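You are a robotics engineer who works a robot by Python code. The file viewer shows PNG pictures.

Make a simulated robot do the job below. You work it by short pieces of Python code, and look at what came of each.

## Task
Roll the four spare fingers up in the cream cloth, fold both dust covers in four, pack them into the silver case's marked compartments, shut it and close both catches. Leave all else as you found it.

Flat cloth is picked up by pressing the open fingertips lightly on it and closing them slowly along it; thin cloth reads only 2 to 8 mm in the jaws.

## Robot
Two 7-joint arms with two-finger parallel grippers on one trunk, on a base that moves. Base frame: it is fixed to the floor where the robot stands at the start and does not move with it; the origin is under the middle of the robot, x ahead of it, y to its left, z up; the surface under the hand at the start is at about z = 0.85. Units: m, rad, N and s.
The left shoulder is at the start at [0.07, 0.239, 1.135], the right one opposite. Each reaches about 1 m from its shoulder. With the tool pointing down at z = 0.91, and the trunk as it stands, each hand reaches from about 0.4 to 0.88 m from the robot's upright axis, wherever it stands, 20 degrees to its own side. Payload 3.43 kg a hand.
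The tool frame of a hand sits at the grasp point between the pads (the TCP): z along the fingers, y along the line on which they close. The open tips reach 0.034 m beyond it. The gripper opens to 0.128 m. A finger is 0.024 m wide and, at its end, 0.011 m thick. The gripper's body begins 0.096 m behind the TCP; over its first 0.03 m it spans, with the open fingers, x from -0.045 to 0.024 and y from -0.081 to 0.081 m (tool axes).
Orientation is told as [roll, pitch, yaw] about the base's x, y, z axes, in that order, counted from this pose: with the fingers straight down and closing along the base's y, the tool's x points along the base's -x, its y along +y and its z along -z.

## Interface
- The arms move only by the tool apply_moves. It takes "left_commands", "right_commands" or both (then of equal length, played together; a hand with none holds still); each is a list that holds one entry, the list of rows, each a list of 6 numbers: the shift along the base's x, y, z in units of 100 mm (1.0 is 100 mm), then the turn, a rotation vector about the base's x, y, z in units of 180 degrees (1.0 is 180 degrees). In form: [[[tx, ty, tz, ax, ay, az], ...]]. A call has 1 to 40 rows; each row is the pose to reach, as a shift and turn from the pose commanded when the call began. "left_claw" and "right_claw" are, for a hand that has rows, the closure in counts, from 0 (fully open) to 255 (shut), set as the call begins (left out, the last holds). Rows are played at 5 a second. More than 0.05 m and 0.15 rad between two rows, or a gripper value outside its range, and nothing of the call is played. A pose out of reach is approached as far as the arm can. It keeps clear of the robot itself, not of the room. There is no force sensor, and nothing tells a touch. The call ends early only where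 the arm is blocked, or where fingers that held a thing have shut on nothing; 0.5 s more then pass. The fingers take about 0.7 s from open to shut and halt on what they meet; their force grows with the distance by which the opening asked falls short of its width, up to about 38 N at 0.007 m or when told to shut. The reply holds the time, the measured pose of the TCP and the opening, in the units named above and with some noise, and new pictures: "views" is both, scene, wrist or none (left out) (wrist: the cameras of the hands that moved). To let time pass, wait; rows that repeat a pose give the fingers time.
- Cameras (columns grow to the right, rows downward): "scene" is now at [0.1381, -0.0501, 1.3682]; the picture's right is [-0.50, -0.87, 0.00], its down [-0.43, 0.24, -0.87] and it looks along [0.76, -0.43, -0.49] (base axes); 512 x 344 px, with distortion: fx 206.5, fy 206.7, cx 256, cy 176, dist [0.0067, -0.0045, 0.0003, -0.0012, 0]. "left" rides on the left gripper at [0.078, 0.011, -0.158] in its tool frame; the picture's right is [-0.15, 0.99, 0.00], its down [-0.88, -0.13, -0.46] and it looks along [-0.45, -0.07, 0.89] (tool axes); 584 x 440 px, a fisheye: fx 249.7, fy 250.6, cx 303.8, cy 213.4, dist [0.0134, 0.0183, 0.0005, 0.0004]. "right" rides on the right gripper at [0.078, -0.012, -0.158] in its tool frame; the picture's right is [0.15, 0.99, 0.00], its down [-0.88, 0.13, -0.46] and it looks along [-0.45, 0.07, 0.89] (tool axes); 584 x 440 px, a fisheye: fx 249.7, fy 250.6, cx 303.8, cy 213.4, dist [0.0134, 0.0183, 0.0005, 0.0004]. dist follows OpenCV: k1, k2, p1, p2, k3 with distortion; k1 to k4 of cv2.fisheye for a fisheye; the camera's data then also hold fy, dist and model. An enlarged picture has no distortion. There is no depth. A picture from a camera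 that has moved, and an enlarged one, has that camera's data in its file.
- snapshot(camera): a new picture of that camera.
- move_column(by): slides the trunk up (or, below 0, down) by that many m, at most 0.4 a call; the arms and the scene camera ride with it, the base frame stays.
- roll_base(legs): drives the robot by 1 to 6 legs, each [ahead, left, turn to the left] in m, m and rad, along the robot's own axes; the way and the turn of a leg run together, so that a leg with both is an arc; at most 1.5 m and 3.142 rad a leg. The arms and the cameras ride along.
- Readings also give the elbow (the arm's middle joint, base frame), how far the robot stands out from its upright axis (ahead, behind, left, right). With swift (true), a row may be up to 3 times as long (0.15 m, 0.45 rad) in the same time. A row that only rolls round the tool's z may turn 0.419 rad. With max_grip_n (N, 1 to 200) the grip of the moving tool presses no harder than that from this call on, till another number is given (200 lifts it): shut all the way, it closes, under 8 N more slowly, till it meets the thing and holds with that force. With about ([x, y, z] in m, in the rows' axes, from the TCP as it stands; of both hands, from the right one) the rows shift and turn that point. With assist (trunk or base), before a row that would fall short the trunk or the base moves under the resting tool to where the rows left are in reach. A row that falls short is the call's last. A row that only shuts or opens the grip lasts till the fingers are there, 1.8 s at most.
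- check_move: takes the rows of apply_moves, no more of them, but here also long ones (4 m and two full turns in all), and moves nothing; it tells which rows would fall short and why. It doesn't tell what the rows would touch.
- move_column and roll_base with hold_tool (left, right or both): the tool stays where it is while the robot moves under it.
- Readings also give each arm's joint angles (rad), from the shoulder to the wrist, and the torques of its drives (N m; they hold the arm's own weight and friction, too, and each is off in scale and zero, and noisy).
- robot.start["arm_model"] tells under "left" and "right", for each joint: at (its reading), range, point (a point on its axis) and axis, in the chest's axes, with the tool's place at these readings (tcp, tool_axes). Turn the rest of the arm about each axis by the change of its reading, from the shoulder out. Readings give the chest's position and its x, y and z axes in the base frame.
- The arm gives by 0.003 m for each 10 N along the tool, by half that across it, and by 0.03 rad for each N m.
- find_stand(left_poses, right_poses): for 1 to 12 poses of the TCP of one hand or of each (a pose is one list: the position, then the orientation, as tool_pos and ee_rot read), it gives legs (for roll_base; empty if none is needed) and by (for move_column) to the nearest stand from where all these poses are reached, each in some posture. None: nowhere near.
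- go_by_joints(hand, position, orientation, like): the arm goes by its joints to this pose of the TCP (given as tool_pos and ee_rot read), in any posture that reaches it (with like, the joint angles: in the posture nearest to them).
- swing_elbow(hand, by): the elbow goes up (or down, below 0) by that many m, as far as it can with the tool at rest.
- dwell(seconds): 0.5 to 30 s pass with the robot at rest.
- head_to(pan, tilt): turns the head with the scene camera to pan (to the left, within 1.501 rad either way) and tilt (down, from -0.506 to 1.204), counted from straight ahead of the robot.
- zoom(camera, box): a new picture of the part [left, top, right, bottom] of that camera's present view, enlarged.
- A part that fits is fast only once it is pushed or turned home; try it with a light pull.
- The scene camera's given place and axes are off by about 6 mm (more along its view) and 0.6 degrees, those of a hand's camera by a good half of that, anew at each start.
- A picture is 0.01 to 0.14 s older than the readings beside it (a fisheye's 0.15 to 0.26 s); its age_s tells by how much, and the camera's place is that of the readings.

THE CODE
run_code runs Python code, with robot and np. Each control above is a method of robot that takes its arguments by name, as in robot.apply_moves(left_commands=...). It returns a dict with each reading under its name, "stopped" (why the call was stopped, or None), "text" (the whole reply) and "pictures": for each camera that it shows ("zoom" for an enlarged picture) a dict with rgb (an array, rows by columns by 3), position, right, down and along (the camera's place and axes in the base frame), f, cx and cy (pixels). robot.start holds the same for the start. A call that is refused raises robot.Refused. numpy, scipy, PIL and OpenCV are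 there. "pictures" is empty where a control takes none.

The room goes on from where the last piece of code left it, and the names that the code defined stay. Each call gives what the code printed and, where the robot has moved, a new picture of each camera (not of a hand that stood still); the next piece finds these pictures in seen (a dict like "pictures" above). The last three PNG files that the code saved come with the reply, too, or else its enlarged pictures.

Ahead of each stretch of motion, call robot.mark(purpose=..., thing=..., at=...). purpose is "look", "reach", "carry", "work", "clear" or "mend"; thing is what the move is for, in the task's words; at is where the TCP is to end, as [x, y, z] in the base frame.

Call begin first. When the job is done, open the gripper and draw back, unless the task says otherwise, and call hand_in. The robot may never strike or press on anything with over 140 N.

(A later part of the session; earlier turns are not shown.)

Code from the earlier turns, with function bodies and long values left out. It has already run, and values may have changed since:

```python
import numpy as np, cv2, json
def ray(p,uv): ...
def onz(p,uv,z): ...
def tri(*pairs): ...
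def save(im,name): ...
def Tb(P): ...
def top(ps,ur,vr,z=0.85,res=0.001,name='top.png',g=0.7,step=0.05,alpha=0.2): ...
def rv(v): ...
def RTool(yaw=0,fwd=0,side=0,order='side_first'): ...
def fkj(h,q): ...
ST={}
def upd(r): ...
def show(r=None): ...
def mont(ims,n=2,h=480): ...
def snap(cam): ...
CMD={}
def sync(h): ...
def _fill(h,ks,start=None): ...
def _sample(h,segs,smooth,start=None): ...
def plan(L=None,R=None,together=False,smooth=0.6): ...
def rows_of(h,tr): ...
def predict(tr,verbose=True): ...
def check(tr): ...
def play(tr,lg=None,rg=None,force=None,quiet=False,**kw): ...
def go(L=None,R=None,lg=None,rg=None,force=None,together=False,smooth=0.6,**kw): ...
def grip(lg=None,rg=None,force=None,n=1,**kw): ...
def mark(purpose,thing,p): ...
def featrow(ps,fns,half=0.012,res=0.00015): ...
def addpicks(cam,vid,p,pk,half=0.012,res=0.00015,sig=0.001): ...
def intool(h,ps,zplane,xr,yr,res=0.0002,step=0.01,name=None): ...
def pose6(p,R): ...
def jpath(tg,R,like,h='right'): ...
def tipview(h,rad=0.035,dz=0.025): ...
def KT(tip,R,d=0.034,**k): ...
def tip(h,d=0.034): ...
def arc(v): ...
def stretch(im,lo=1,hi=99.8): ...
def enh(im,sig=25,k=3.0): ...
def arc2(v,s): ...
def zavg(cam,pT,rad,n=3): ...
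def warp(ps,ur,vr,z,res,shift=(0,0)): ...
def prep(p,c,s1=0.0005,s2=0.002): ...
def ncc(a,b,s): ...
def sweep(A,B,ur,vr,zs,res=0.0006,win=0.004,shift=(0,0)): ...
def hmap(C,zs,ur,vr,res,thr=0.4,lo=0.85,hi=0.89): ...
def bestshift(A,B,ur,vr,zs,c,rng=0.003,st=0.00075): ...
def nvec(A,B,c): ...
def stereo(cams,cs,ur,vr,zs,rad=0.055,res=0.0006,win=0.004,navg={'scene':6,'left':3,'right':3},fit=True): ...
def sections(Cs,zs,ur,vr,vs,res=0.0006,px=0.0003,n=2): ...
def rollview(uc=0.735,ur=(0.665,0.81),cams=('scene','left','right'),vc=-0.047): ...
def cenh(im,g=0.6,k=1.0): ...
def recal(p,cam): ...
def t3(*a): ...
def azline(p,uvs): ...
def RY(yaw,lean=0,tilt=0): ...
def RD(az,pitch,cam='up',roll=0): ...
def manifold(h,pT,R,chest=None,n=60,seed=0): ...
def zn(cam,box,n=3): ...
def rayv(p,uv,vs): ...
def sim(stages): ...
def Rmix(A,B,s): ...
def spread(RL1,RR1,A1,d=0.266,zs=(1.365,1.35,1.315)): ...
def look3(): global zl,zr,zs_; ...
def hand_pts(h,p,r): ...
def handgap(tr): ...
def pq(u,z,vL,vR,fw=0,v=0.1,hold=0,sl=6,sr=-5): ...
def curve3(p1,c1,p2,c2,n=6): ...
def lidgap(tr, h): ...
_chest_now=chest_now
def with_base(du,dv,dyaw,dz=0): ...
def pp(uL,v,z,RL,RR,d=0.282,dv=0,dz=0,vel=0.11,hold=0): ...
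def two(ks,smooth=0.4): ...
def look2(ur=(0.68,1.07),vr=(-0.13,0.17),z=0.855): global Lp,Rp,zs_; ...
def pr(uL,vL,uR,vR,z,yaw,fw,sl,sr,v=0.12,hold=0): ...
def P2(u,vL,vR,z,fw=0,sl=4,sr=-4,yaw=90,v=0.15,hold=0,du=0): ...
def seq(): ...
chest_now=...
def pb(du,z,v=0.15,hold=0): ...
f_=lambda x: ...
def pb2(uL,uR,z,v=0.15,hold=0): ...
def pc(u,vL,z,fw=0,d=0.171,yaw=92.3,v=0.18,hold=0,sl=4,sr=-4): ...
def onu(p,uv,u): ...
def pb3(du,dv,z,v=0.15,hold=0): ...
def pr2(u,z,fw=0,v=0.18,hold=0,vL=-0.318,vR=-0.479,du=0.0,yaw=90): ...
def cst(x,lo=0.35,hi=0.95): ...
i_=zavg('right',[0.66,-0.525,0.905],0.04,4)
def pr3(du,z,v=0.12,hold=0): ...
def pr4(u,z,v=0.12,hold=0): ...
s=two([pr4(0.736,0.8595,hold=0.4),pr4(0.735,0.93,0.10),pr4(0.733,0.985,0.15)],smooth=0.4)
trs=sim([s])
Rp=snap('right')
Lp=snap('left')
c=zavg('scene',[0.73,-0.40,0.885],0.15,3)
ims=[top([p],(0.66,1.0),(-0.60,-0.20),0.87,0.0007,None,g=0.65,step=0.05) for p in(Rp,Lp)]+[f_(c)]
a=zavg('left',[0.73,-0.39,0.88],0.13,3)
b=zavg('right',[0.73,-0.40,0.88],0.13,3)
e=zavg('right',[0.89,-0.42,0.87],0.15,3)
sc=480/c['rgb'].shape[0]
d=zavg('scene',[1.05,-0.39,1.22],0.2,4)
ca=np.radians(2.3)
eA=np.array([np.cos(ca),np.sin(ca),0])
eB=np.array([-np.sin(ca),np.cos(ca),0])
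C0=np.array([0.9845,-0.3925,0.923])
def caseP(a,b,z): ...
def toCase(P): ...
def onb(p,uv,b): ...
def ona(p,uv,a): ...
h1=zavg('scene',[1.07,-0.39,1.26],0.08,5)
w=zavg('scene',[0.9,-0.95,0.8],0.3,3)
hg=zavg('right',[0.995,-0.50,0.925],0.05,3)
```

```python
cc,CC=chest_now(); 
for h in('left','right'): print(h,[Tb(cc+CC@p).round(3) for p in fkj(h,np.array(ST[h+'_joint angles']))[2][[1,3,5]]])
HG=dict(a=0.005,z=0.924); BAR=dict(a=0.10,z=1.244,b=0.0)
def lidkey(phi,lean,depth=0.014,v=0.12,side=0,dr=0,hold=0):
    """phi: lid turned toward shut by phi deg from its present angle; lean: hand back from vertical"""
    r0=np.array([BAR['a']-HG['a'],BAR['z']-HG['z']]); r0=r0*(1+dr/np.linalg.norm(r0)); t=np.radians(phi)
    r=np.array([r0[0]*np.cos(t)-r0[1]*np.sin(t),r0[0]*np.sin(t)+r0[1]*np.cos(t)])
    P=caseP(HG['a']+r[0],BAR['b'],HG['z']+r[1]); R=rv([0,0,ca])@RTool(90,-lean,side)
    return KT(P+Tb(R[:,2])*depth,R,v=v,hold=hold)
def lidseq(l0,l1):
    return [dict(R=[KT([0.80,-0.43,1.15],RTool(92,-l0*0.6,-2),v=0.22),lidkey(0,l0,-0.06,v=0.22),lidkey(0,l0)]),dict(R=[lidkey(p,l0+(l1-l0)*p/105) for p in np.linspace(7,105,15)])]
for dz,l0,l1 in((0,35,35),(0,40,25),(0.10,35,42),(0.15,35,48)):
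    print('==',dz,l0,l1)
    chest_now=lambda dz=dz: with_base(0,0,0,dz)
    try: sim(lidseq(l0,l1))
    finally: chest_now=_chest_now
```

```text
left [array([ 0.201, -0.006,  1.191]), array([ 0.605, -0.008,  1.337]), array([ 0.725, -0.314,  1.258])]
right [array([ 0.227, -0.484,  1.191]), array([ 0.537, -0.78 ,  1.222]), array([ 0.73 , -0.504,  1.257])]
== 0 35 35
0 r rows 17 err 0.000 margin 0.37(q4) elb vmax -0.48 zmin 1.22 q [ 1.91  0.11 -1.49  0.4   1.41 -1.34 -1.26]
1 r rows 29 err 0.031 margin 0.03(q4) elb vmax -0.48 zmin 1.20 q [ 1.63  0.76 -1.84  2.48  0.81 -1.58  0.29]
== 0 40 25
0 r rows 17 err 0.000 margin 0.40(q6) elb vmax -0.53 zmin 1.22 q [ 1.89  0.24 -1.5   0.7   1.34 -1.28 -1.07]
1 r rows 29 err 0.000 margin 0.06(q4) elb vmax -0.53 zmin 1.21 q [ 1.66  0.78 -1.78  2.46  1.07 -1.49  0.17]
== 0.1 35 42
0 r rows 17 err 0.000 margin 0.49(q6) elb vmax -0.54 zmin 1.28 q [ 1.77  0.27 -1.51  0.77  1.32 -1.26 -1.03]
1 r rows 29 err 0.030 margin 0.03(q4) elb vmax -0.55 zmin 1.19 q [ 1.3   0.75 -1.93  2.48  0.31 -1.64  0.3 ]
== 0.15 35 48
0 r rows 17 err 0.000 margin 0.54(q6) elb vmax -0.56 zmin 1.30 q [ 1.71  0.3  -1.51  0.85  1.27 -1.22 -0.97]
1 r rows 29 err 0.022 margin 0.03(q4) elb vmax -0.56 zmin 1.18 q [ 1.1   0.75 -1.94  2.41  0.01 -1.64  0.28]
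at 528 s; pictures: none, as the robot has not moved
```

```python
def catchkey(b,a,z,lean,side=0,v=0.08,hold=0): return KT(caseP(a,b,z),rv([0,0,ca])@RTool(90,-lean,side),v=v,hold=hold)
c0=dict(CMD)
for dz,l0,l1,lc in((0.24,35,45,50),(0.24,35,40,45),(0.2,35,35,45)):
    print('==',dz,l0,l1,lc)
    chest_now=lambda dz=dz: with_base(0,0,0,dz)
    for h in CMD: CMD[h]=(c0[h][0]+np.array([0,0,dz]),c0[h][1])
    try:
        sim([dict(L=[KT([0.68,-0.06,1.05],RTool(90,-25,4))],R=[lidkey(0,l0,-0.06,v=0.22),lidkey(0,l0)],together=False),dict(R=[lidkey(p,l0+(l1-l0)*p/105) for p in np.linspace(7,105,15)]),
         dict(L=[catchkey(0.12,-0.39,0.92,lc),catchkey(0.12,-0.355,0.875,lc),catchkey(0.12,-0.32,0.94,lc)],R=[catchkey(-0.12,-0.39,0.92,lc),catchkey(-0.12,-0.355,0.875,lc),catchkey(-0.12,-0.32,0.94,lc)])])
    finally:
        chest_now=_chest_now; CMD.update(c0)
```

```text
== 0.24 35 45 50
0 l rows 14 err 0.000 margin 0.24(q4) elb vmax 0.26 zmin 1.44 q [ 1.66  0.68 -2.14  2.27 -2.36  1.12  0.21]
0 r rows 14 err 0.000 margin 0.44(q6) elb vmax -0.57 zmin 1.44 q [ 1.6   0.33 -1.55  0.91  1.2  -1.11 -0.89]
   arms min dist 0.105  tips dist 0.157..0.558
1 r rows 29 err 0.000 margin 0.10(q4) elb vmax -0.57 zmin 1.22 q [ 0.91  0.74 -1.87  2.21 -0.08 -1.48  0.24]
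2 l rows 30 err 0.003 margin 0.03(q5) elb vmax 0.26 zmin 1.25 q [ 1.31 -0.12 -2.32  1.92 -2.76  1.68  0.86]
2 r rows 30 err 0.000 margin 0.21(q4) elb vmax -0.74 zmin 1.21 q [ 0.66  1.07 -1.61  2.25 -0.26 -1.2   0.13]
   arms min dist 0.162  tips dist 0.240..0.368
== 0.24 35 40 45
0 l rows 14 err 0.000 margin 0.24(q4) elb vmax 0.26 zmin 1.44 q [ 1.66  0.68 -2.14  2.27 -2.36  1.12  0.21]
0 r rows 14 err 0.000 margin 0.44(q6) elb vmax -0.57 zmin 1.44 q [ 1.6   0.33 -1.55  0.91  1.2  -1.11 -0.89]
   arms min dist 0.105  tips dist 0.157..0.558
1 r rows 29 err 0.000 margin 0.12(q4) elb vmax -0.57 zmin 1.23 q [ 0.95  0.74 -1.86  2.22  0.06 -1.45  0.22]
2 l rows 30 err 0.000 margin 0.03(q5) elb vmax 0.26 zmin 1.23 q [ 1.29 -0.05 -2.22  1.93 -2.73  1.63  0.75]
2 r rows 30 err 0.000 margin 0.19(q4) elb vmax -0.74 zmin 1.23 q [ 0.73  1.08 -1.62  2.26 -0.1  -1.2   0.07]
   arms min dist 0.162  tips dist 0.240..0.368
== 0.2 35 35 45
0 l rows 14 err 0.000 margin 0.21(q4) elb vmax 0.27 zmin 1.43 q [ 1.74  0.7  -2.11  2.31 -2.26  1.14  0.18]
0 r rows 14 err 0.000 margin 0.44(q6) elb vmax -0.57 zmin 1.42 q [ 1.65  0.32 -1.54  0.9   1.24 -1.15 -0.92]
   arms min dist 0.105  tips dist 0.158..0.558
1 r rows 29 err 0.000 margin 0.10(q4) elb vmax -0.57 zmin 1.23 q [ 1.09  0.75 -1.86  2.29  0.27 -1.47  0.2 ]
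2 l rows 30 err 0.000 margin 0.10(q5) elb vmax 0.27 zmin 1.22 q [ 1.37 -0.05 -2.19  2.01 -2.65  1.66  0.76]
2 r rows 30 err 0.000 margin 0.08(q4) elb vmax -0.74 zmin 1.22 q [ 0.82  1.11 -1.64  2.35 -0.03 -1.25  0.05]
   arms min dist 0.162  tips dist 0.240..0.368
at 528 s; pictures: none, as the robot has not moved
```

```python
mark('reach','lid handle',[1.05,-0.39,1.29])
r=upd(robot.move_column(by=0.24)); print(r['stopped'],ST['chest position']); sync('left'); sync('right'); show()
s=dict(L=[KT([0.70,-0.15,1.20],RTool(90,0,3),v=0.25),KT([0.66,0.03,1.12],RTool(90,0,4),v=0.22)],R=[KT([0.80,-0.47,1.27],RTool(92.5,-12,-4),v=0.16),lidkey(0,38,-0.055,v=0.2)],together=False)
trs=sim([s]); print(handgap(trs[0]).min(),lidgap(trs[0],'right').min())
print([tuple(float(x) for x in np.round(Tb(p+r_[:,2]*0.034),3)) for p,r_ in trs[0]['right']])
```

```text
None [0.1017, -0.2738, 1.4284]
l tcp [ 0.7298 -0.3203  1.258 ] gap 0.036 q [ 1.96  0.01 -1.92  1.48 -1.14  1.27 -0.32] elb [ 0.603 -0.009  1.579]
r tcp [ 0.7356 -0.4798  1.2589] gap 0.0356 q [ 1.69  0.89 -1.54  1.89  1.72 -1.56 -0.56] elb [ 0.536 -0.779  1.464]
t 531.9 stopped None
0 l rows 12 err 0.000 margin 0.42(q2) elb vmax 0.32 zmin 1.49 q [ 1.83  0.87 -2.03  2.04 -1.5   1.2  -0.5 ]
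0 r rows 12 err 0.000 margin 0.45(q6) elb vmax -0.62 zmin 1.46 q [ 1.68  0.45 -1.58  1.22  1.16 -1.19 -0.71]
   arms min dist 0.106  tips dist 0.158..0.597
0.031 0.054
[(0.738, -0.476, 1.226), (0.75, -0.475, 1.235), (0.775, -0.472, 1.252), (0.805, -0.467, 1.266), (0.842, -0.457, 1.272), (0.88, -0.444, 1.275), (0.919, -0.432, 1.277), (0.957, -0.42, 1.28), (0.995, -0.408, 1.283), (1.03, -0.396, 1.286), (1.048, -0.391, 1.287), (1.051, -0.39, 1.287)]
at 532 s; pictures: scene, right, left
```

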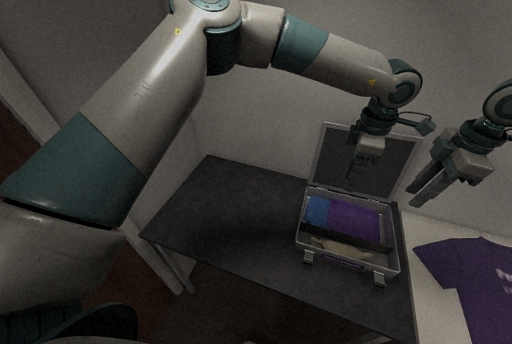

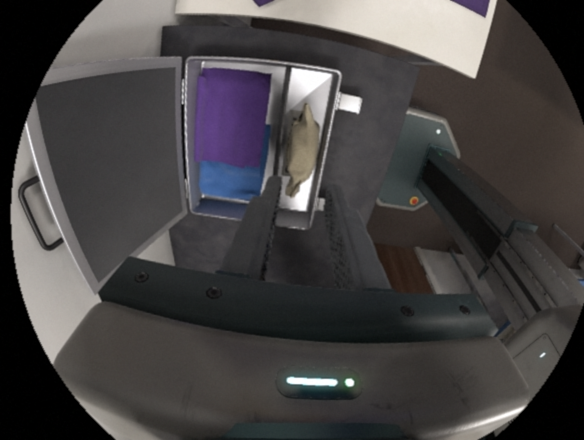

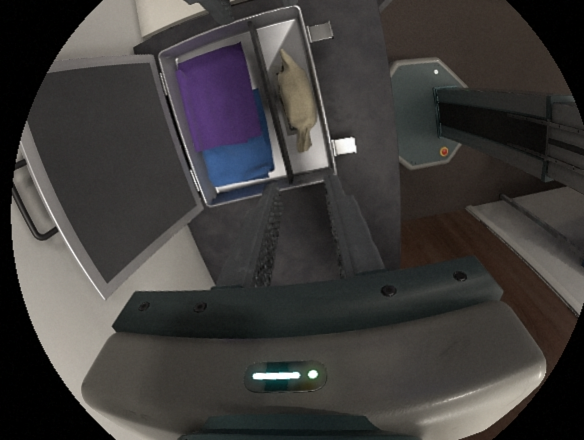

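```python
A1=zavg('right',[1.08,-0.39,1.24],0.075,4); A2=zavg('left',[1.08,-0.39,1.24],0.075,4)
B1=zavg('right',[0.99,-0.39,0.925],0.2,4); B2=zavg('left',[0.99,-0.39,0.925],0.2,4)
save(mont([f_(A1),f_(A2),f_(B1),f_(B2)],2,584),'a.png'); print([x['rgb'].shape for x in(A1,A2,B1,B2)])
```

```text
[(584, 584, 3), (584, 584, 3), (584, 584, 3), (584, 584, 3)]
at 532 s; pictures: a.png
```

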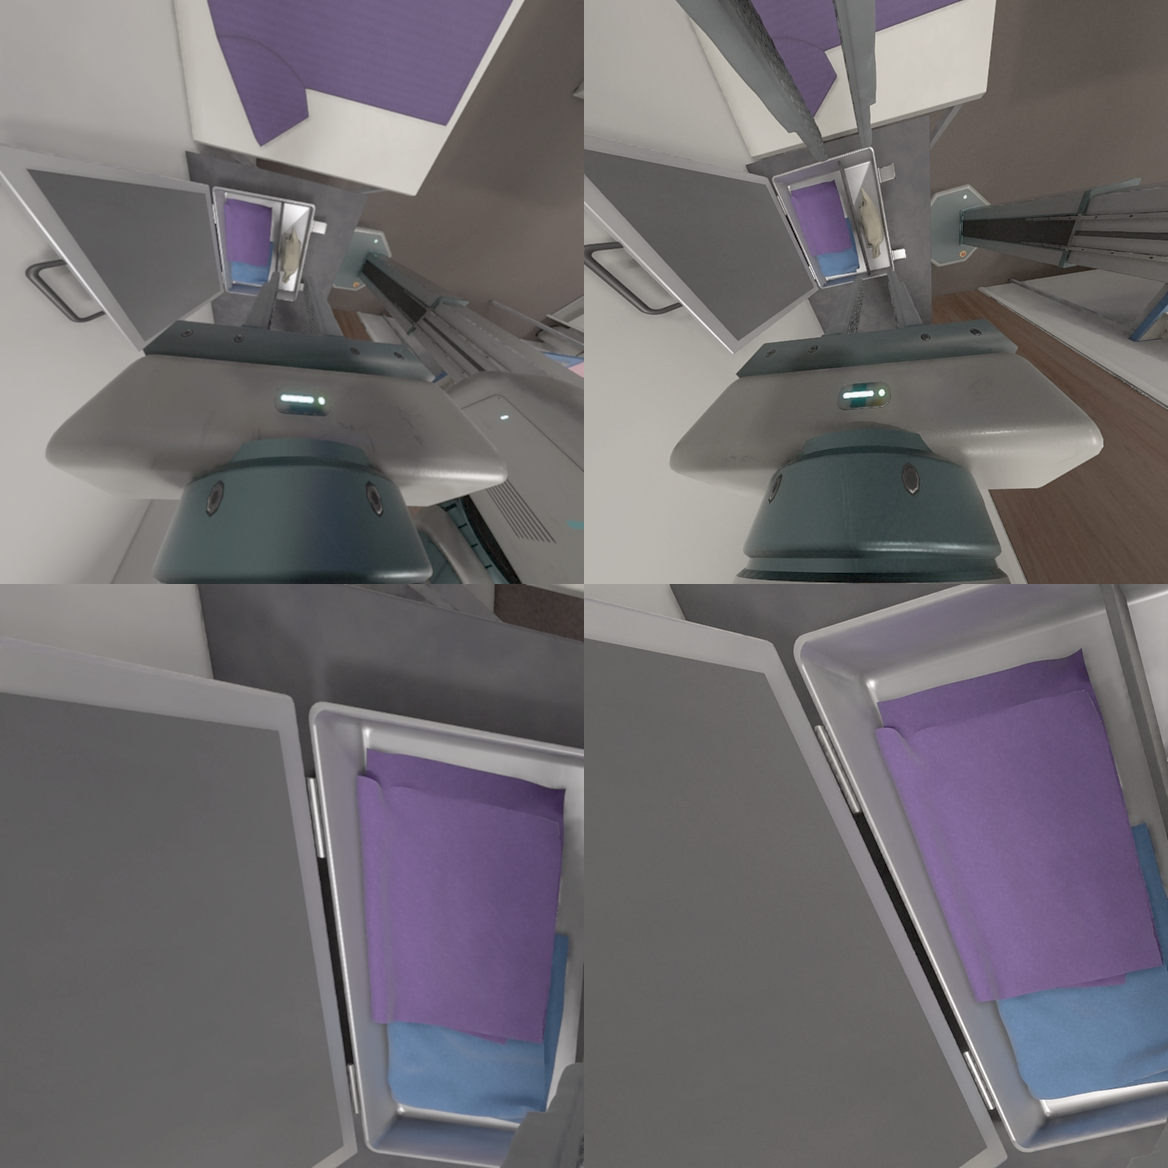

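```python
def tc(*a):
    X,e=tri(*a); return toCase(Tb(X)).round(4),np.round(e,4)
for p1,p2 in(((311,778),(819,727)),((321,856),(856,812)),((351,1066),(966,1053)),((356,1112),(991,1108))):
    print('hinge',tc((B1,(p1[0],p1[1]-584)),(B2,(p2[0]-584,p2[1]-584))))
k=400/h1['rgb'].shape[0]
print('bar R',tc((A1,(32,271)),(A2,(2,252)),(h1,(372/k,262/k))))
print('bar L',tc((A1,(81,318)),(A2,(62,310)),(h1,(158/k,247/k))))
print('lid TL',tc((A1,(140,351)),(A2,(149,354))))
print('lid BR',tc((B1,(293,696-584)),(B2,(772-584,643-584))),'rim BR',tc((B1,(313,707-584)),(B2,(797-584,643-584))))
```

```text
hinge (array([ 0.0011, -0.1312,  0.9301]), array([0.0016, 0.0016]))
hinge (array([ 0.0006, -0.0822,  0.9323]), array([0.0014, 0.0014]))
hinge (array([-0.0015,  0.0875,  0.9349]), array([0.0012, 0.0012]))
hinge (array([-0.0014,  0.1346,  0.9357]), array([0.0017, 0.0017]))
bar R (array([ 0.0915, -0.0433,  1.2449]), array([0.0026, 0.002 , 0.0006]))
bar L (array([0.0962, 0.0465, 1.2434]), array([0.0019, 0.0038, 0.0022]))
lid TL (array([0.0769, 0.1778, 1.219 ]), array([0.0004, 0.0004]))
lid BR (array([ 0.0061, -0.1761,  0.9299]), array([0.0012, 0.0012])) rim BR (array([-0.0082, -0.1722,  0.9314]), array([0.0025, 0.0025]))
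at 532 s; pictures: none, as the robot has not moved
```

```python
BAR.update(a=0.097,z=1.243,b=0.001); HG.update(a=0.005,z=0.9245)
s=dict(L=[KT([0.70,-0.15,1.20],RTool(90,0,3),v=0.25),KT([0.66,0.03,1.12],RTool(90,0,4),v=0.22)],R=[KT([0.80,-0.47,1.27],RTool(92.5,-12,-4),v=0.16),lidkey(0,38,-0.04,v=0.2)],together=False)
trs=sim([s])
play(trs[0],lg=0.0,rg=0.019,force=200)
a=tipview('right',0.08); c=zavg('scene',[1.07,-0.39,1.26],0.08,4)
save(mont([f_(a),f_(c)],2,584),'a.png'); print(c['rgb'].shape)
```

```text
0 l rows 12 err 0.000 margin 0.42(q2) elb vmax 0.32 zmin 1.49 q [ 1.83  0.87 -2.03  2.04 -1.5   1.2  -0.5 ]
0 r rows 12 err 0.000 margin 0.45(q6) elb vmax -0.62 zmin 1.46 q [ 1.66  0.44 -1.58  1.2   1.15 -1.17 -0.71]
   arms min dist 0.106  tips dist 0.158..0.597
l at [0.6596 0.0327 1.1553] err mm [-0.4  0.4  1.4] 0.007 gap 0.0 elb [0.48 0.31 1.52] q [ 1.94  0.83 -2.18  2.06 -1.47  1.1  -0.5 ] t 535.7
r at [ 1.0356 -0.3892  1.3023] err mm [-0.3  0.2  1. ] 0.008 gap 0.0185 elb [ 0.63 -0.62  1.47] q [ 1.66  0.45 -1.57  1.22  1.15 -1.18 -0.71] t 535.7
(346, 512, 3)
at 536 s; pictures: scene, right, left, a.png
```

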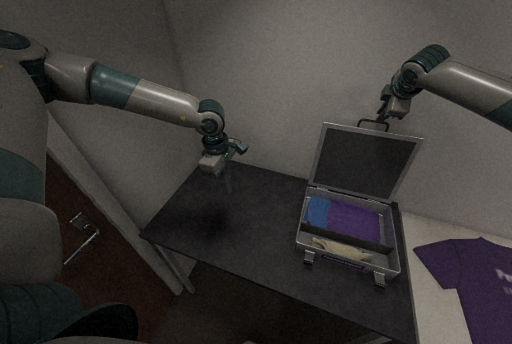

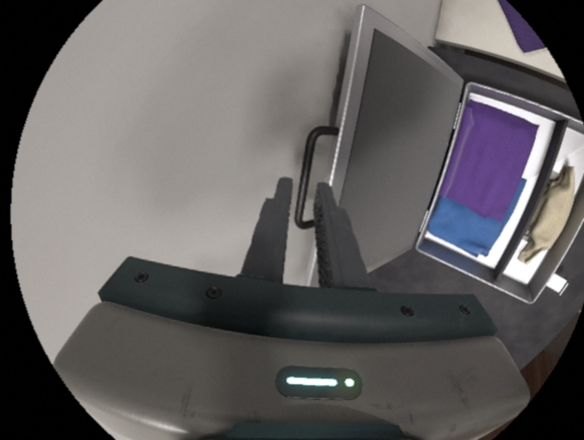

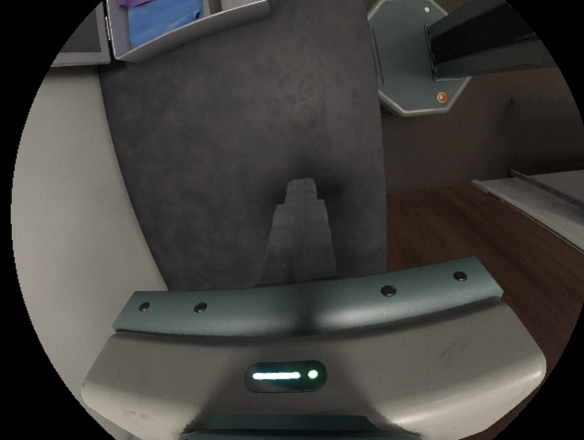

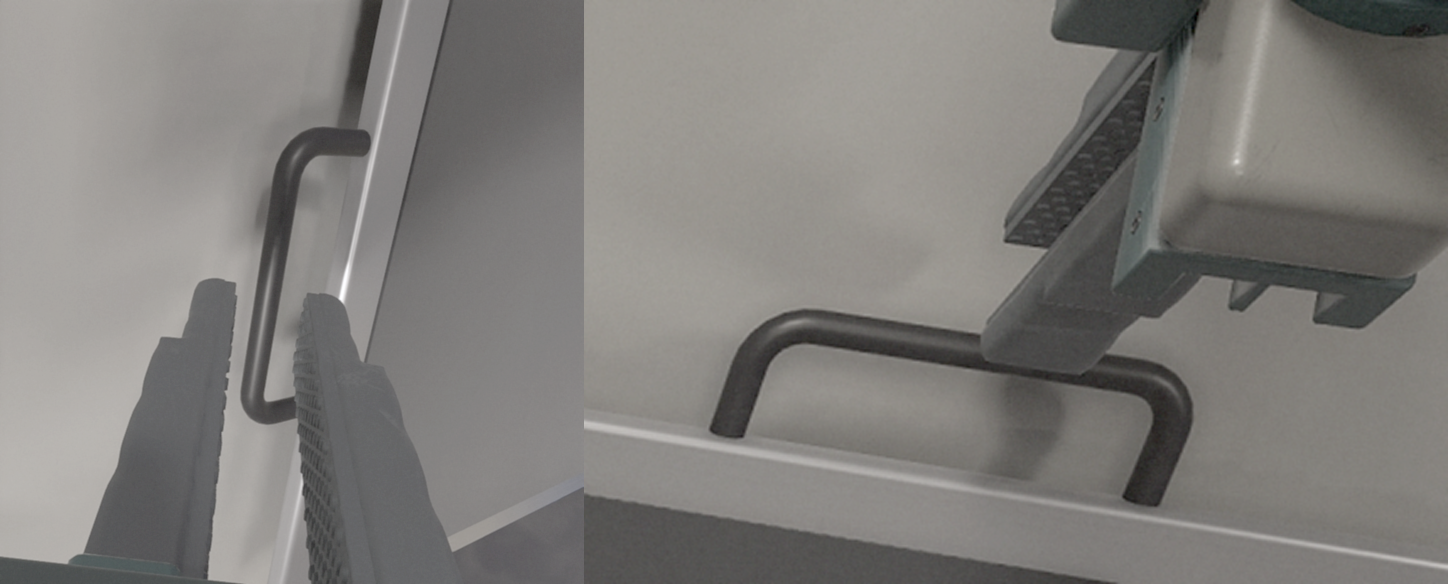

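```python
k2=584/346
print('bar R',tc((a,(302,147)),(c,(581/k2,386/k2)),(h1,(370/k,264/k))))
print('bar L',tc((a,(257,411)),(c,(188/k2,336/k2)),(h1,(158/k,249/k))))
print('foot R',tc((a,(364,143)),(c,((1142-584)/k2,498/k2))),'foot L',ona(c,((728-584)/k2,431/k2),0.088))
print('tip',toCase(tip('right')))
# wall distance from the table/wall junction seen earlier
print(onz(a,(0,0),0.85))
```

```text
bar R (array([ 0.093 , -0.0439,  1.2431]), array([0.0011, 0.0008, 0.0004]))
bar L (array([0.0912, 0.0495, 1.2429]), array([0.0015, 0.0013, 0.0003]))
foot R (array([ 0.0845, -0.0476,  1.2176]), array([0.0006, 0.0006])) foot L [0.088  0.0508 1.2151]
tip [0.0724 0.001  1.2745]
[ 1.7232 -0.7421  0.85  ]
at 536 s; pictures: none, as the robot has not moved
```

```python
BAR.update(a=0.093,z=1.2452,b=0.002)
go(R=[lidkey(0,38,0.013,v=0.07)],smooth=0.3)
grip(rg=0,force=12,n=2)
a=tipview('right',0.05); c=zavg('scene',[1.07,-0.39,1.25],0.06,3)
save(mont([f_(a),f_(c)],2,420),'a.png')
```

```text
r at [ 1.0622 -0.3875  1.2653] err mm [-2.2 -0.2  3.6] 0.005 gap 0.0185 elb [ 0.64 -0.6   1.44] q [ 1.6   0.39 -1.57  1.07  1.13 -1.1  -0.77] t 537.0
r at [ 1.0647 -0.3874  1.2617] err mm [ 0.3 -0.1 -0. ] 0.007 gap 0.0086 elb [ 0.64 -0.59  1.44] q [ 1.6   0.39 -1.57  1.07  1.13 -1.1  -0.77] t 538.4
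at 538 s; pictures: scene, right, a.png
```

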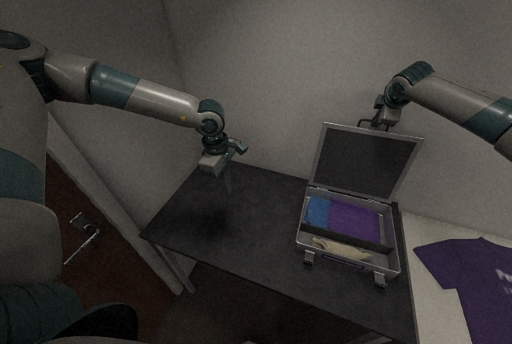

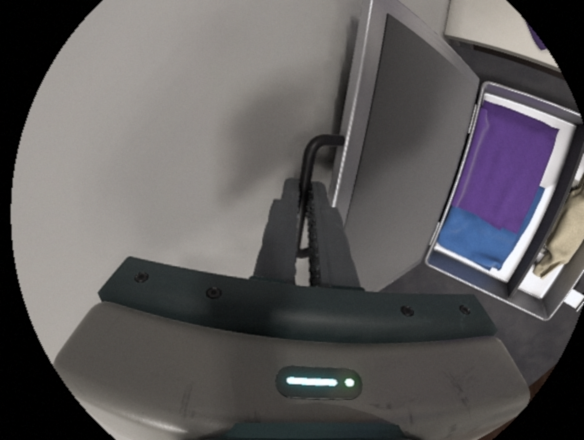

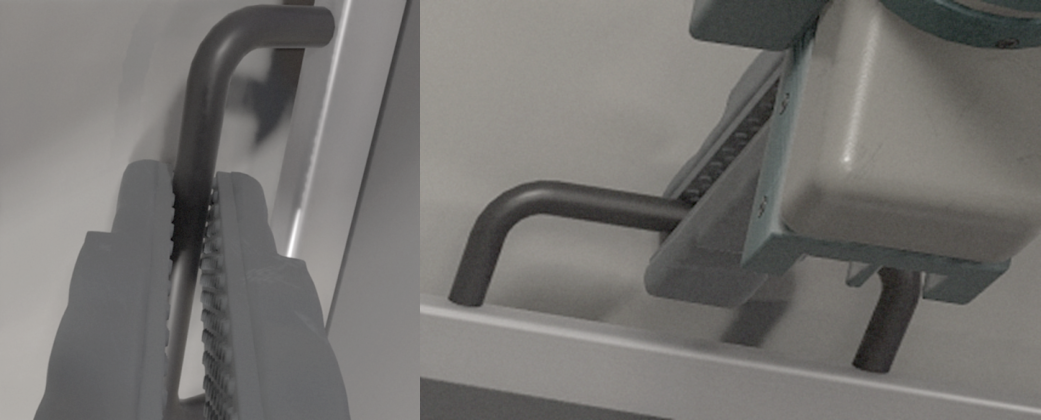

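```python
ln=lambda p: 38+7*p/104
sA=dict(R=[lidkey(p,ln(p),0.013,v=(0.08 if p<8 else 0.15)) for p in np.arange(5,65.1,5)],smooth=0.3)
sB=dict(R=[lidkey(p,ln(p),0.013,v=(0.14 if p<92 else 0.06)) for p in list(np.arange(70,101,5))+[103.5]],smooth=0.3)
trs=sim([sA,sB]); print(handgap(trs[0]).min(),handgap(trs[1]).min())
e=lidkey(104.3,45,0.013); mark('work','case lid',e['p'])
play(trs[0])
a=tipview('right',0.05); 
save(mont([f_(a)],2,420),'a.png')
```

```text
0 r rows 15 err 0.000 margin 0.14(q4) elb vmax -0.59 zmin 1.37 q [ 1.39  0.78 -1.7   2.38  0.56 -1.54  0.1 ]
1 r rows 14 err 0.000 margin 0.09(q4) elb vmax -0.73 zmin 1.21 q [ 0.89  0.74 -1.85  2.23 -0.08 -1.49  0.22]
0.29 0.293
r at [ 0.72   -0.4025  1.1573] err mm [-2.  -1.5  2. ] 0.010 gap 0.0089 elb [ 0.56 -0.74  1.38] q [ 1.43  0.77 -1.74  2.39  0.57 -1.55  0.12] t 541.9
at 542 s; pictures: scene, right, a.png
```

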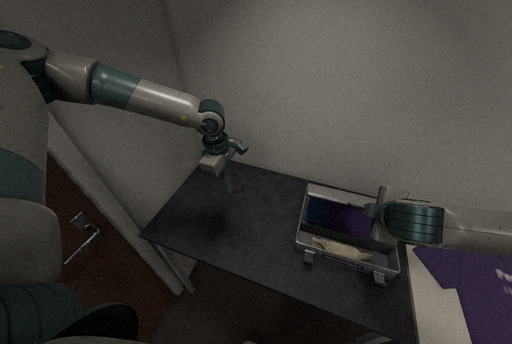

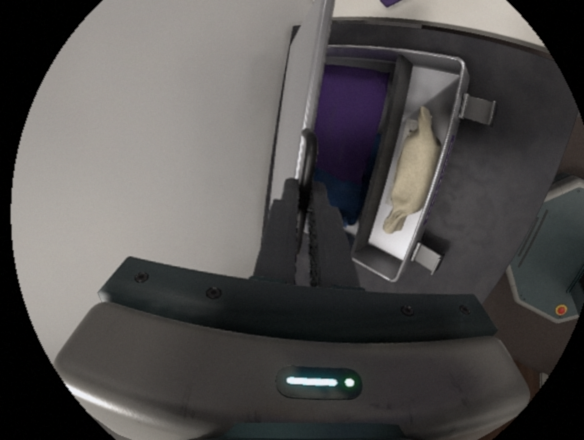

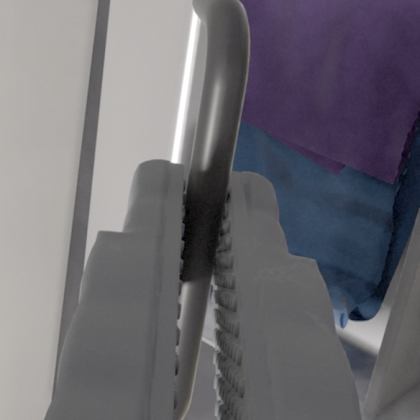

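```python
play(trs[1])
a=tipview('right',0.08); c=zavg('scene',[0.68,-0.33,0.92],0.13,4); l=zavg('left',[0.75,-0.22,0.92],0.1,3)
save(mont([f_(a),f_(c),f_(l)],3,440),'a.png')
```

```text
r at [ 0.6416 -0.4058  0.9516] err mm [-0.9 -1.5  1.5] 0.010 gap 0.0089 elb [ 0.53 -0.72  1.24] q [ 1.02  0.71 -2.    2.23 -0.05 -1.52  0.33] t 545.1
at 545 s; pictures: scene, right, a.png
```

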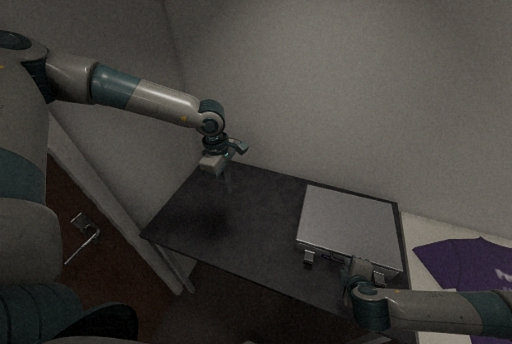

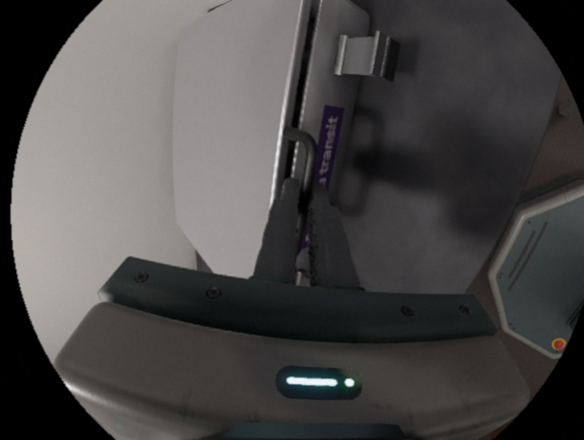

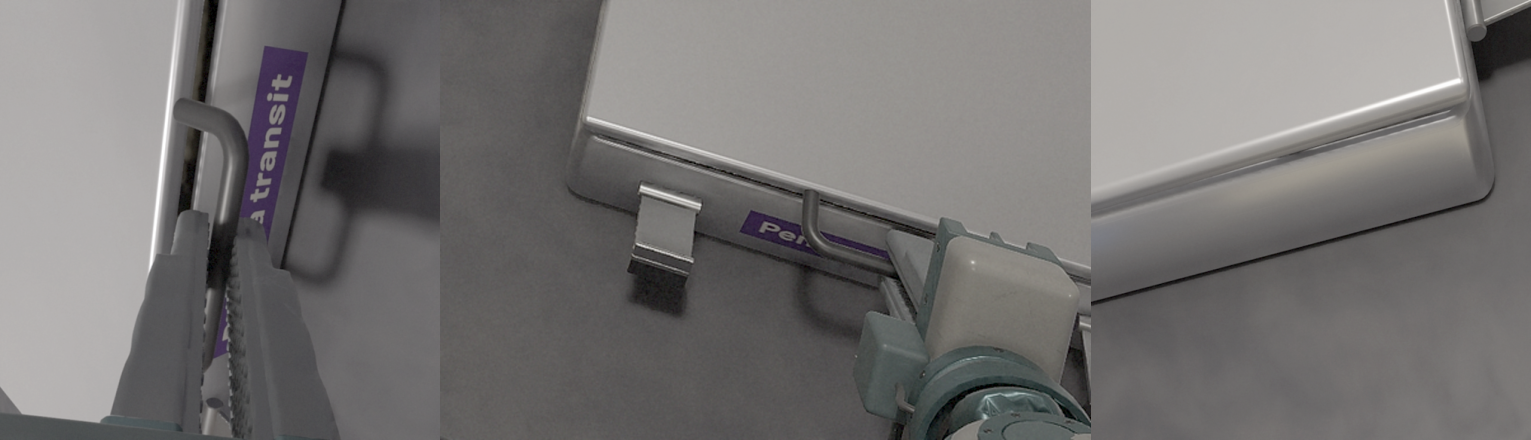

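```python
go(R=[lidkey(104.8,45,0.013,v=0.02)],smooth=0.2)
mark('clear','lid handle',lidkey(104.8,45,-0.025)['p'])
go(R=[lidkey(104.8,45,0.013,hold=0.2),lidkey(104.8,46,-0.025,v=0.08)],rg=0.019,force=200,smooth=0.3)
a=tipview('right',0.08); c=zavg('scene',[0.68,-0.33,0.92],0.13,4); l=zavg('left',[0.75,-0.22,0.92],0.1,3)
save(mont([f_(a),f_(c),f_(l)],3,440),'a.png')
```

```text
r at [ 0.6414 -0.4057  0.945 ] err mm [-0.9 -1.5  2.5] 0.011 gap 0.0086 elb [ 0.52 -0.72  1.23] q [ 1.    0.7  -2.    2.22 -0.06 -1.5   0.33] t 546.0
r at [ 0.6146 -0.4048  0.9688] err mm [-0.2  0.6  0.2] 0.004 gap 0.0188 elb [ 0.52 -0.73  1.23] q [ 0.98  0.72 -2.    2.33 -0.11 -1.6   0.33] t 548.5
at 549 s; pictures: scene, right, a.png
```

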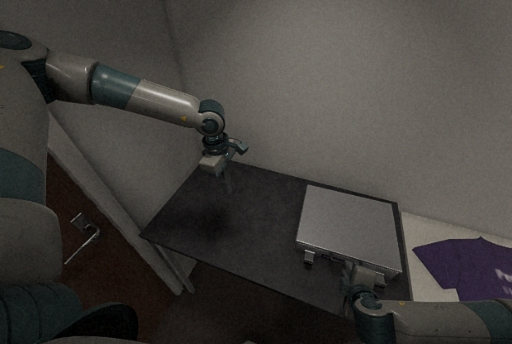

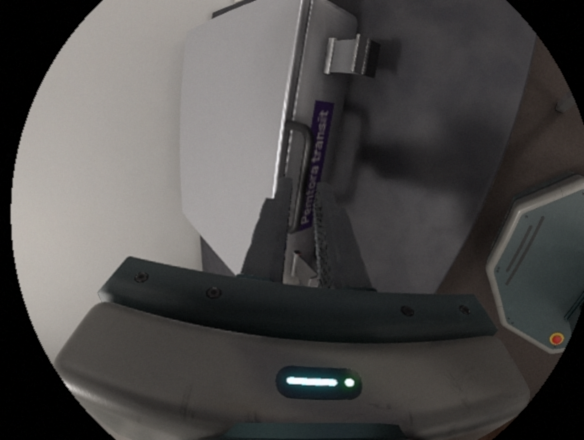

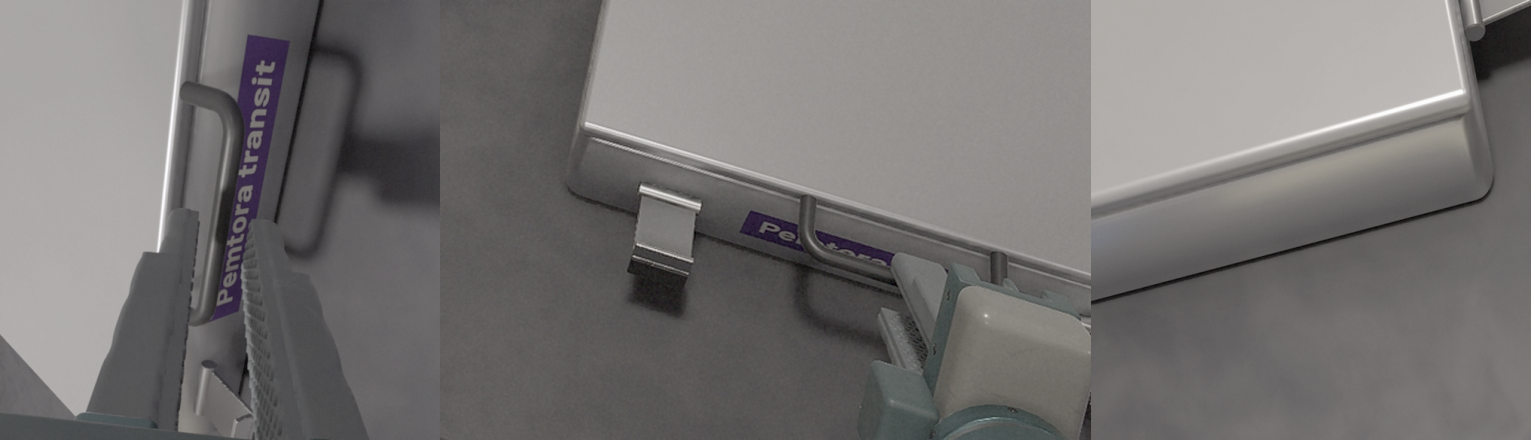

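```python
m1=zavg('right',[0.662,-0.525,0.905],0.04,4); m2=zavg('scene',[0.65,-0.286,0.905],0.035,5); m3=zavg('left',[0.65,-0.286,0.905],0.04,4)
save(mont([f_(m1),f_(i_),f_(m3),f_(m2)],2,584),'a.png'); print([x['rgb'].shape for x in(m1,i_,m3,m2)])
```

```text
[(584, 584, 3), (584, 584, 3), (584, 584, 3), (346, 512, 3)]
at 549 s; pictures: a.png
```

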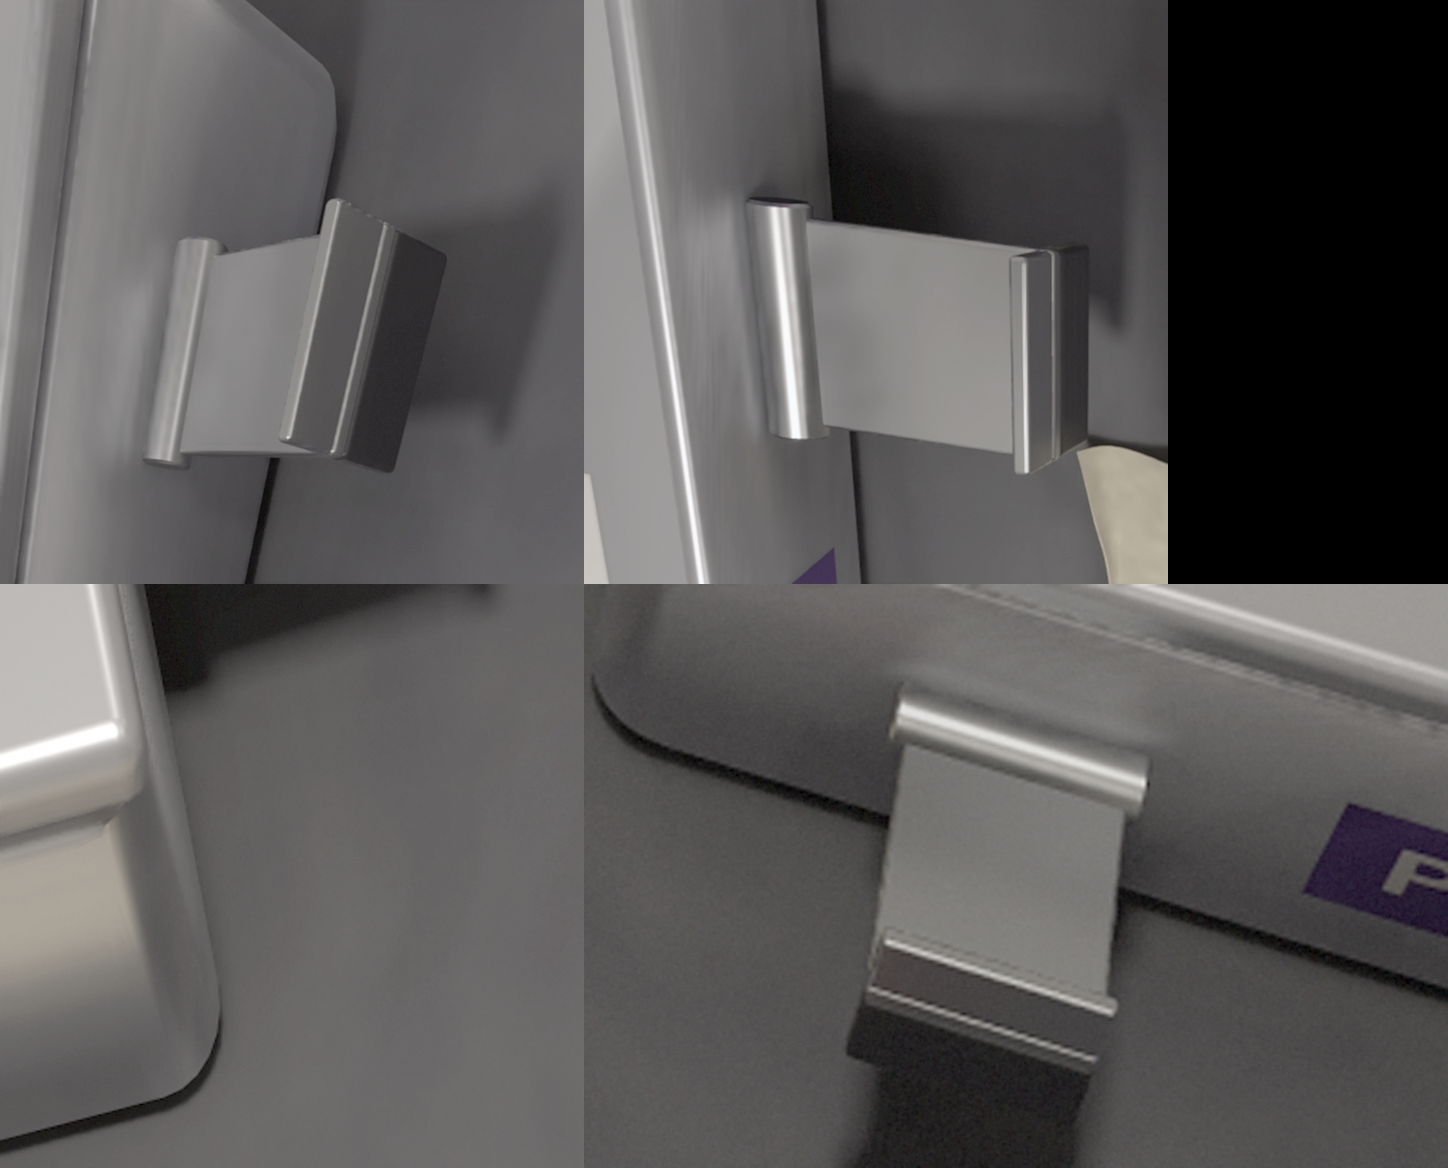

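```python
for nm,p1,p2 in(('hinge R end',(203,248),(778,204)),('hinge L end',(166,460),(804,432)),('hook top R',(338,201),(1020,258)),('hook top L',(287,440),(1022,471)),('plate end R',(389,225),(1053,251)),('plate end L',(337,454),(1055,458)),('tab bot R',(446,256),(1087,248)),('tab bot L',(391,471),(1085,442))):
    print(nm,tc((m1,p1),(i_,(p2[0]-584,p2[1]))))
k2=584/346
for nm,p,z in(('hingeL',(897,718),0.90),('hingeR',(1146,786),0.90),('tabL',(848,1052),0.889),('tabR',(1078,1120),0.889)):
    print(nm,toCase(Tb(onz(m2,((p[0]-584)/k2,(p[1]-584)/k2),z))).round(4))
print('handle',toCase(tip('right')))
```

```text
hinge R end (array([-0.3103, -0.1341,  0.8995]), array([0.0014, 0.0014]))
hinge L end (array([-0.3117, -0.1001,  0.9015]), array([0.0014, 0.0014]))
hook top R (array([-0.3516, -0.1326,  0.9177]), array([0.0014, 0.0014]))
hook top L (array([-0.3515, -0.1018,  0.9177]), array([0.0014, 0.0014]))
plate end R (array([-0.3542, -0.1326,  0.9068]), array([0.0015, 0.0015]))
plate end L (array([-0.3547, -0.1017,  0.9073]), array([0.0014, 0.0014]))
tab bot R (array([-0.3572, -0.1321,  0.8931]), array([0.0014, 0.0014]))
tab bot L (array([-0.3573, -0.1016,  0.8936]), array([0.0014, 0.0014]))
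hingeL [-0.3106  0.1384  0.9   ]
hingeR [-0.3094  0.1031  0.9   ]
tabL [-0.3556  0.1362  0.889 ]
tabR [-0.3548  0.1044  0.889 ]
handle [-0.3455  0.002   0.945 ]
at 549 s; pictures: none, as the robot has not moved
```

```python
CH=np.array([-0.311,0.9005]); CR=0.0466; LEAN=50
def ctip(th,push=0.0):
    t=np.radians(th); C=CH+CR*np.array([-np.cos(t),np.sin(t)]); L_=np.radians(LEAN); dv_=np.array([np.sin(L_),-np.cos(L_)]); n=np.array([np.cos(L_),np.sin(L_)])
    return C-0.012*n+0.008*dv_+[push,0]
def ck(b,az,v=0.08,hold=0,lean=None): return catchkey(b,az[0],az[1],lean or LEAN,0,v,hold)
def stroke(b): return [ck(b,ctip(th),v=0.05) for th in(-9,5,20,35,48,60)]+[ck(b,ctip(70),v=0.03),ck(b,ctip(73,0.001),v=0.02,hold=0.2)]
bL,bR=0.12,-0.118
sA=dict(R=[ck(0.05,(-0.39,0.915),v=0.14),ck(bL,(-0.392,0.877),v=0.14),ck(bL,(-0.363,0.875),v=0.07)],smooth=0.4)
sB=dict(R=stroke(bL),smooth=0.25)
sC=dict(R=[ck(bL,(-0.365,0.93),v=0.1),ck(-0.04,(-0.395,0.905),v=0.18),ck(bR,(-0.392,0.877),v=0.14),ck(bR,(-0.363,0.875),v=0.07)],smooth=0.4)
sD=dict(R=stroke(bR),smooth=0.25)
trs=sim([sA,sB,sC,sD]); print([handgap(t).min() for t in trs])
print([tuple(float(x) for x in np.round(toCase(Tb(p+r_[:,2]*0.034)),3)) for p,r_ in trs[0]['right']])
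```

```text
0 r rows 10 err 0.000 margin 0.20(q4) elb vmax -0.62 zmin 1.11 q [ 0.69  0.43 -1.84  2.04 -0.29 -1.67  0.24]
1 r rows 11 err 0.000 margin 0.30(q6) elb vmax -0.62 zmin 1.11 q [ 0.69  0.46 -1.65  2.12 -0.22 -1.69  0.06]
2 r rows 14 err 0.000 margin 0.23(q4) elb vmax -0.63 zmin 1.11 q [ 0.51  1.02 -1.63  2.14 -0.45 -1.18  0.23]
3 r rows 11 err 0.000 margin 0.28(q4) elb vmax -0.82 zmin 1.21 q [ 0.57  1.06 -1.52  2.23 -0.28 -1.18  0.1 ]
[np.float64(0.293), np.float64(0.266), np.float64(0.267), np.float64(0.473)]
[(-0.348, 0.005, 0.943), (-0.361, 0.019, 0.935), (-0.377, 0.036, 0.924), (-0.389, 0.055, 0.912), (-0.391, 0.078, 0.9), (-0.391, 0.102, 0.887), (-0.388, 0.118, 0.878), (-0.376, 0.12, 0.876), (-0.365, 0.12, 0.875), (-0.363, 0.12, 0.875)]
at 549 s; pictures: none, as the robot has not moved
```

```python
mark('reach','left catch',ck(bL,(-0.363,0.875))['p'])
play(trs[0],rg=0.0,force=200)
a=tipview('right',0.05); c=zavg('scene',[0.645,-0.286,0.90],0.06,4)
save(mont([f_(a),f_(c)],2,460),'a.png')
```

```text
r at [ 0.5906 -0.2875  0.8973] err mm [-0.4  0.7  0.4] 0.005 gap 0.0 elb [ 0.52 -0.6   1.14] q [ 0.82  0.38 -2.01  2.05 -0.21 -1.72  0.39] t 551.4
at 551 s; pictures: scene, right, a.png
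```

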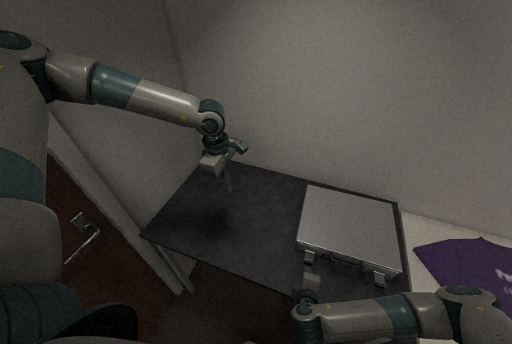

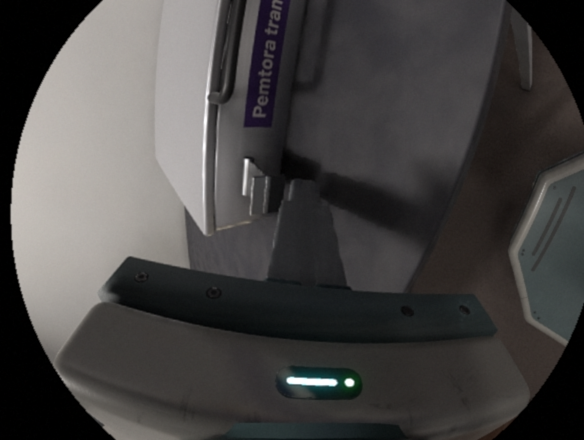

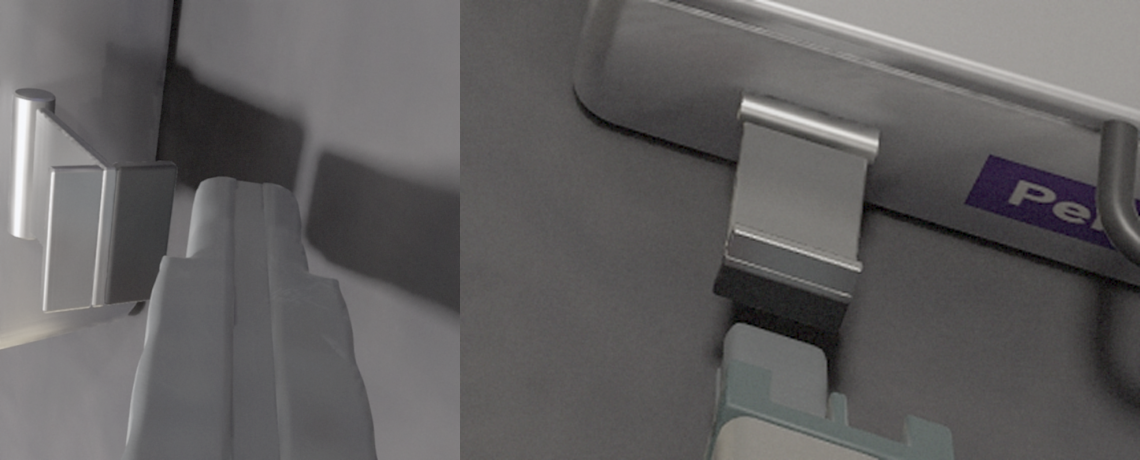

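```python
def ctip(th,push=0.0,s=0.0105):
    t=np.radians(th); C=CH+CR*np.array([-np.cos(t),np.sin(t)]); L_=np.radians(LEAN); dv_=np.array([np.sin(L_),-np.cos(L_)]); n=np.array([np.cos(L_),np.sin(L_)])
    return C-0.012*n+s*dv_+[push,0]
mark('work','left catch',ck(bL,ctip(73))['p'])
go(R=stroke(bL),smooth=0.25)
a=tipview('right',0.05); c=zavg('scene',[0.665,-0.286,0.925],0.06,4); l=zavg('left',[0.70,-0.25,0.93],0.07,3)
save(mont([f_(a),f_(c),f_(l)],3,440),'a.png'); print(ST['right_joint torques'])
```

```text
r at [ 0.6272 -0.2867  0.9504] err mm [-3.4 -0.1 -0.6] 0.011 gap 0.0 elb [ 0.55 -0.61  1.17] q [ 0.92  0.41 -1.93  2.13 -0.09 -1.74  0.32] t 553.8
[21.13, 1.45, 9.72, 3.82, -2.41, -0.97, -0.08]
at 554 s; pictures: scene, right, a.png
```

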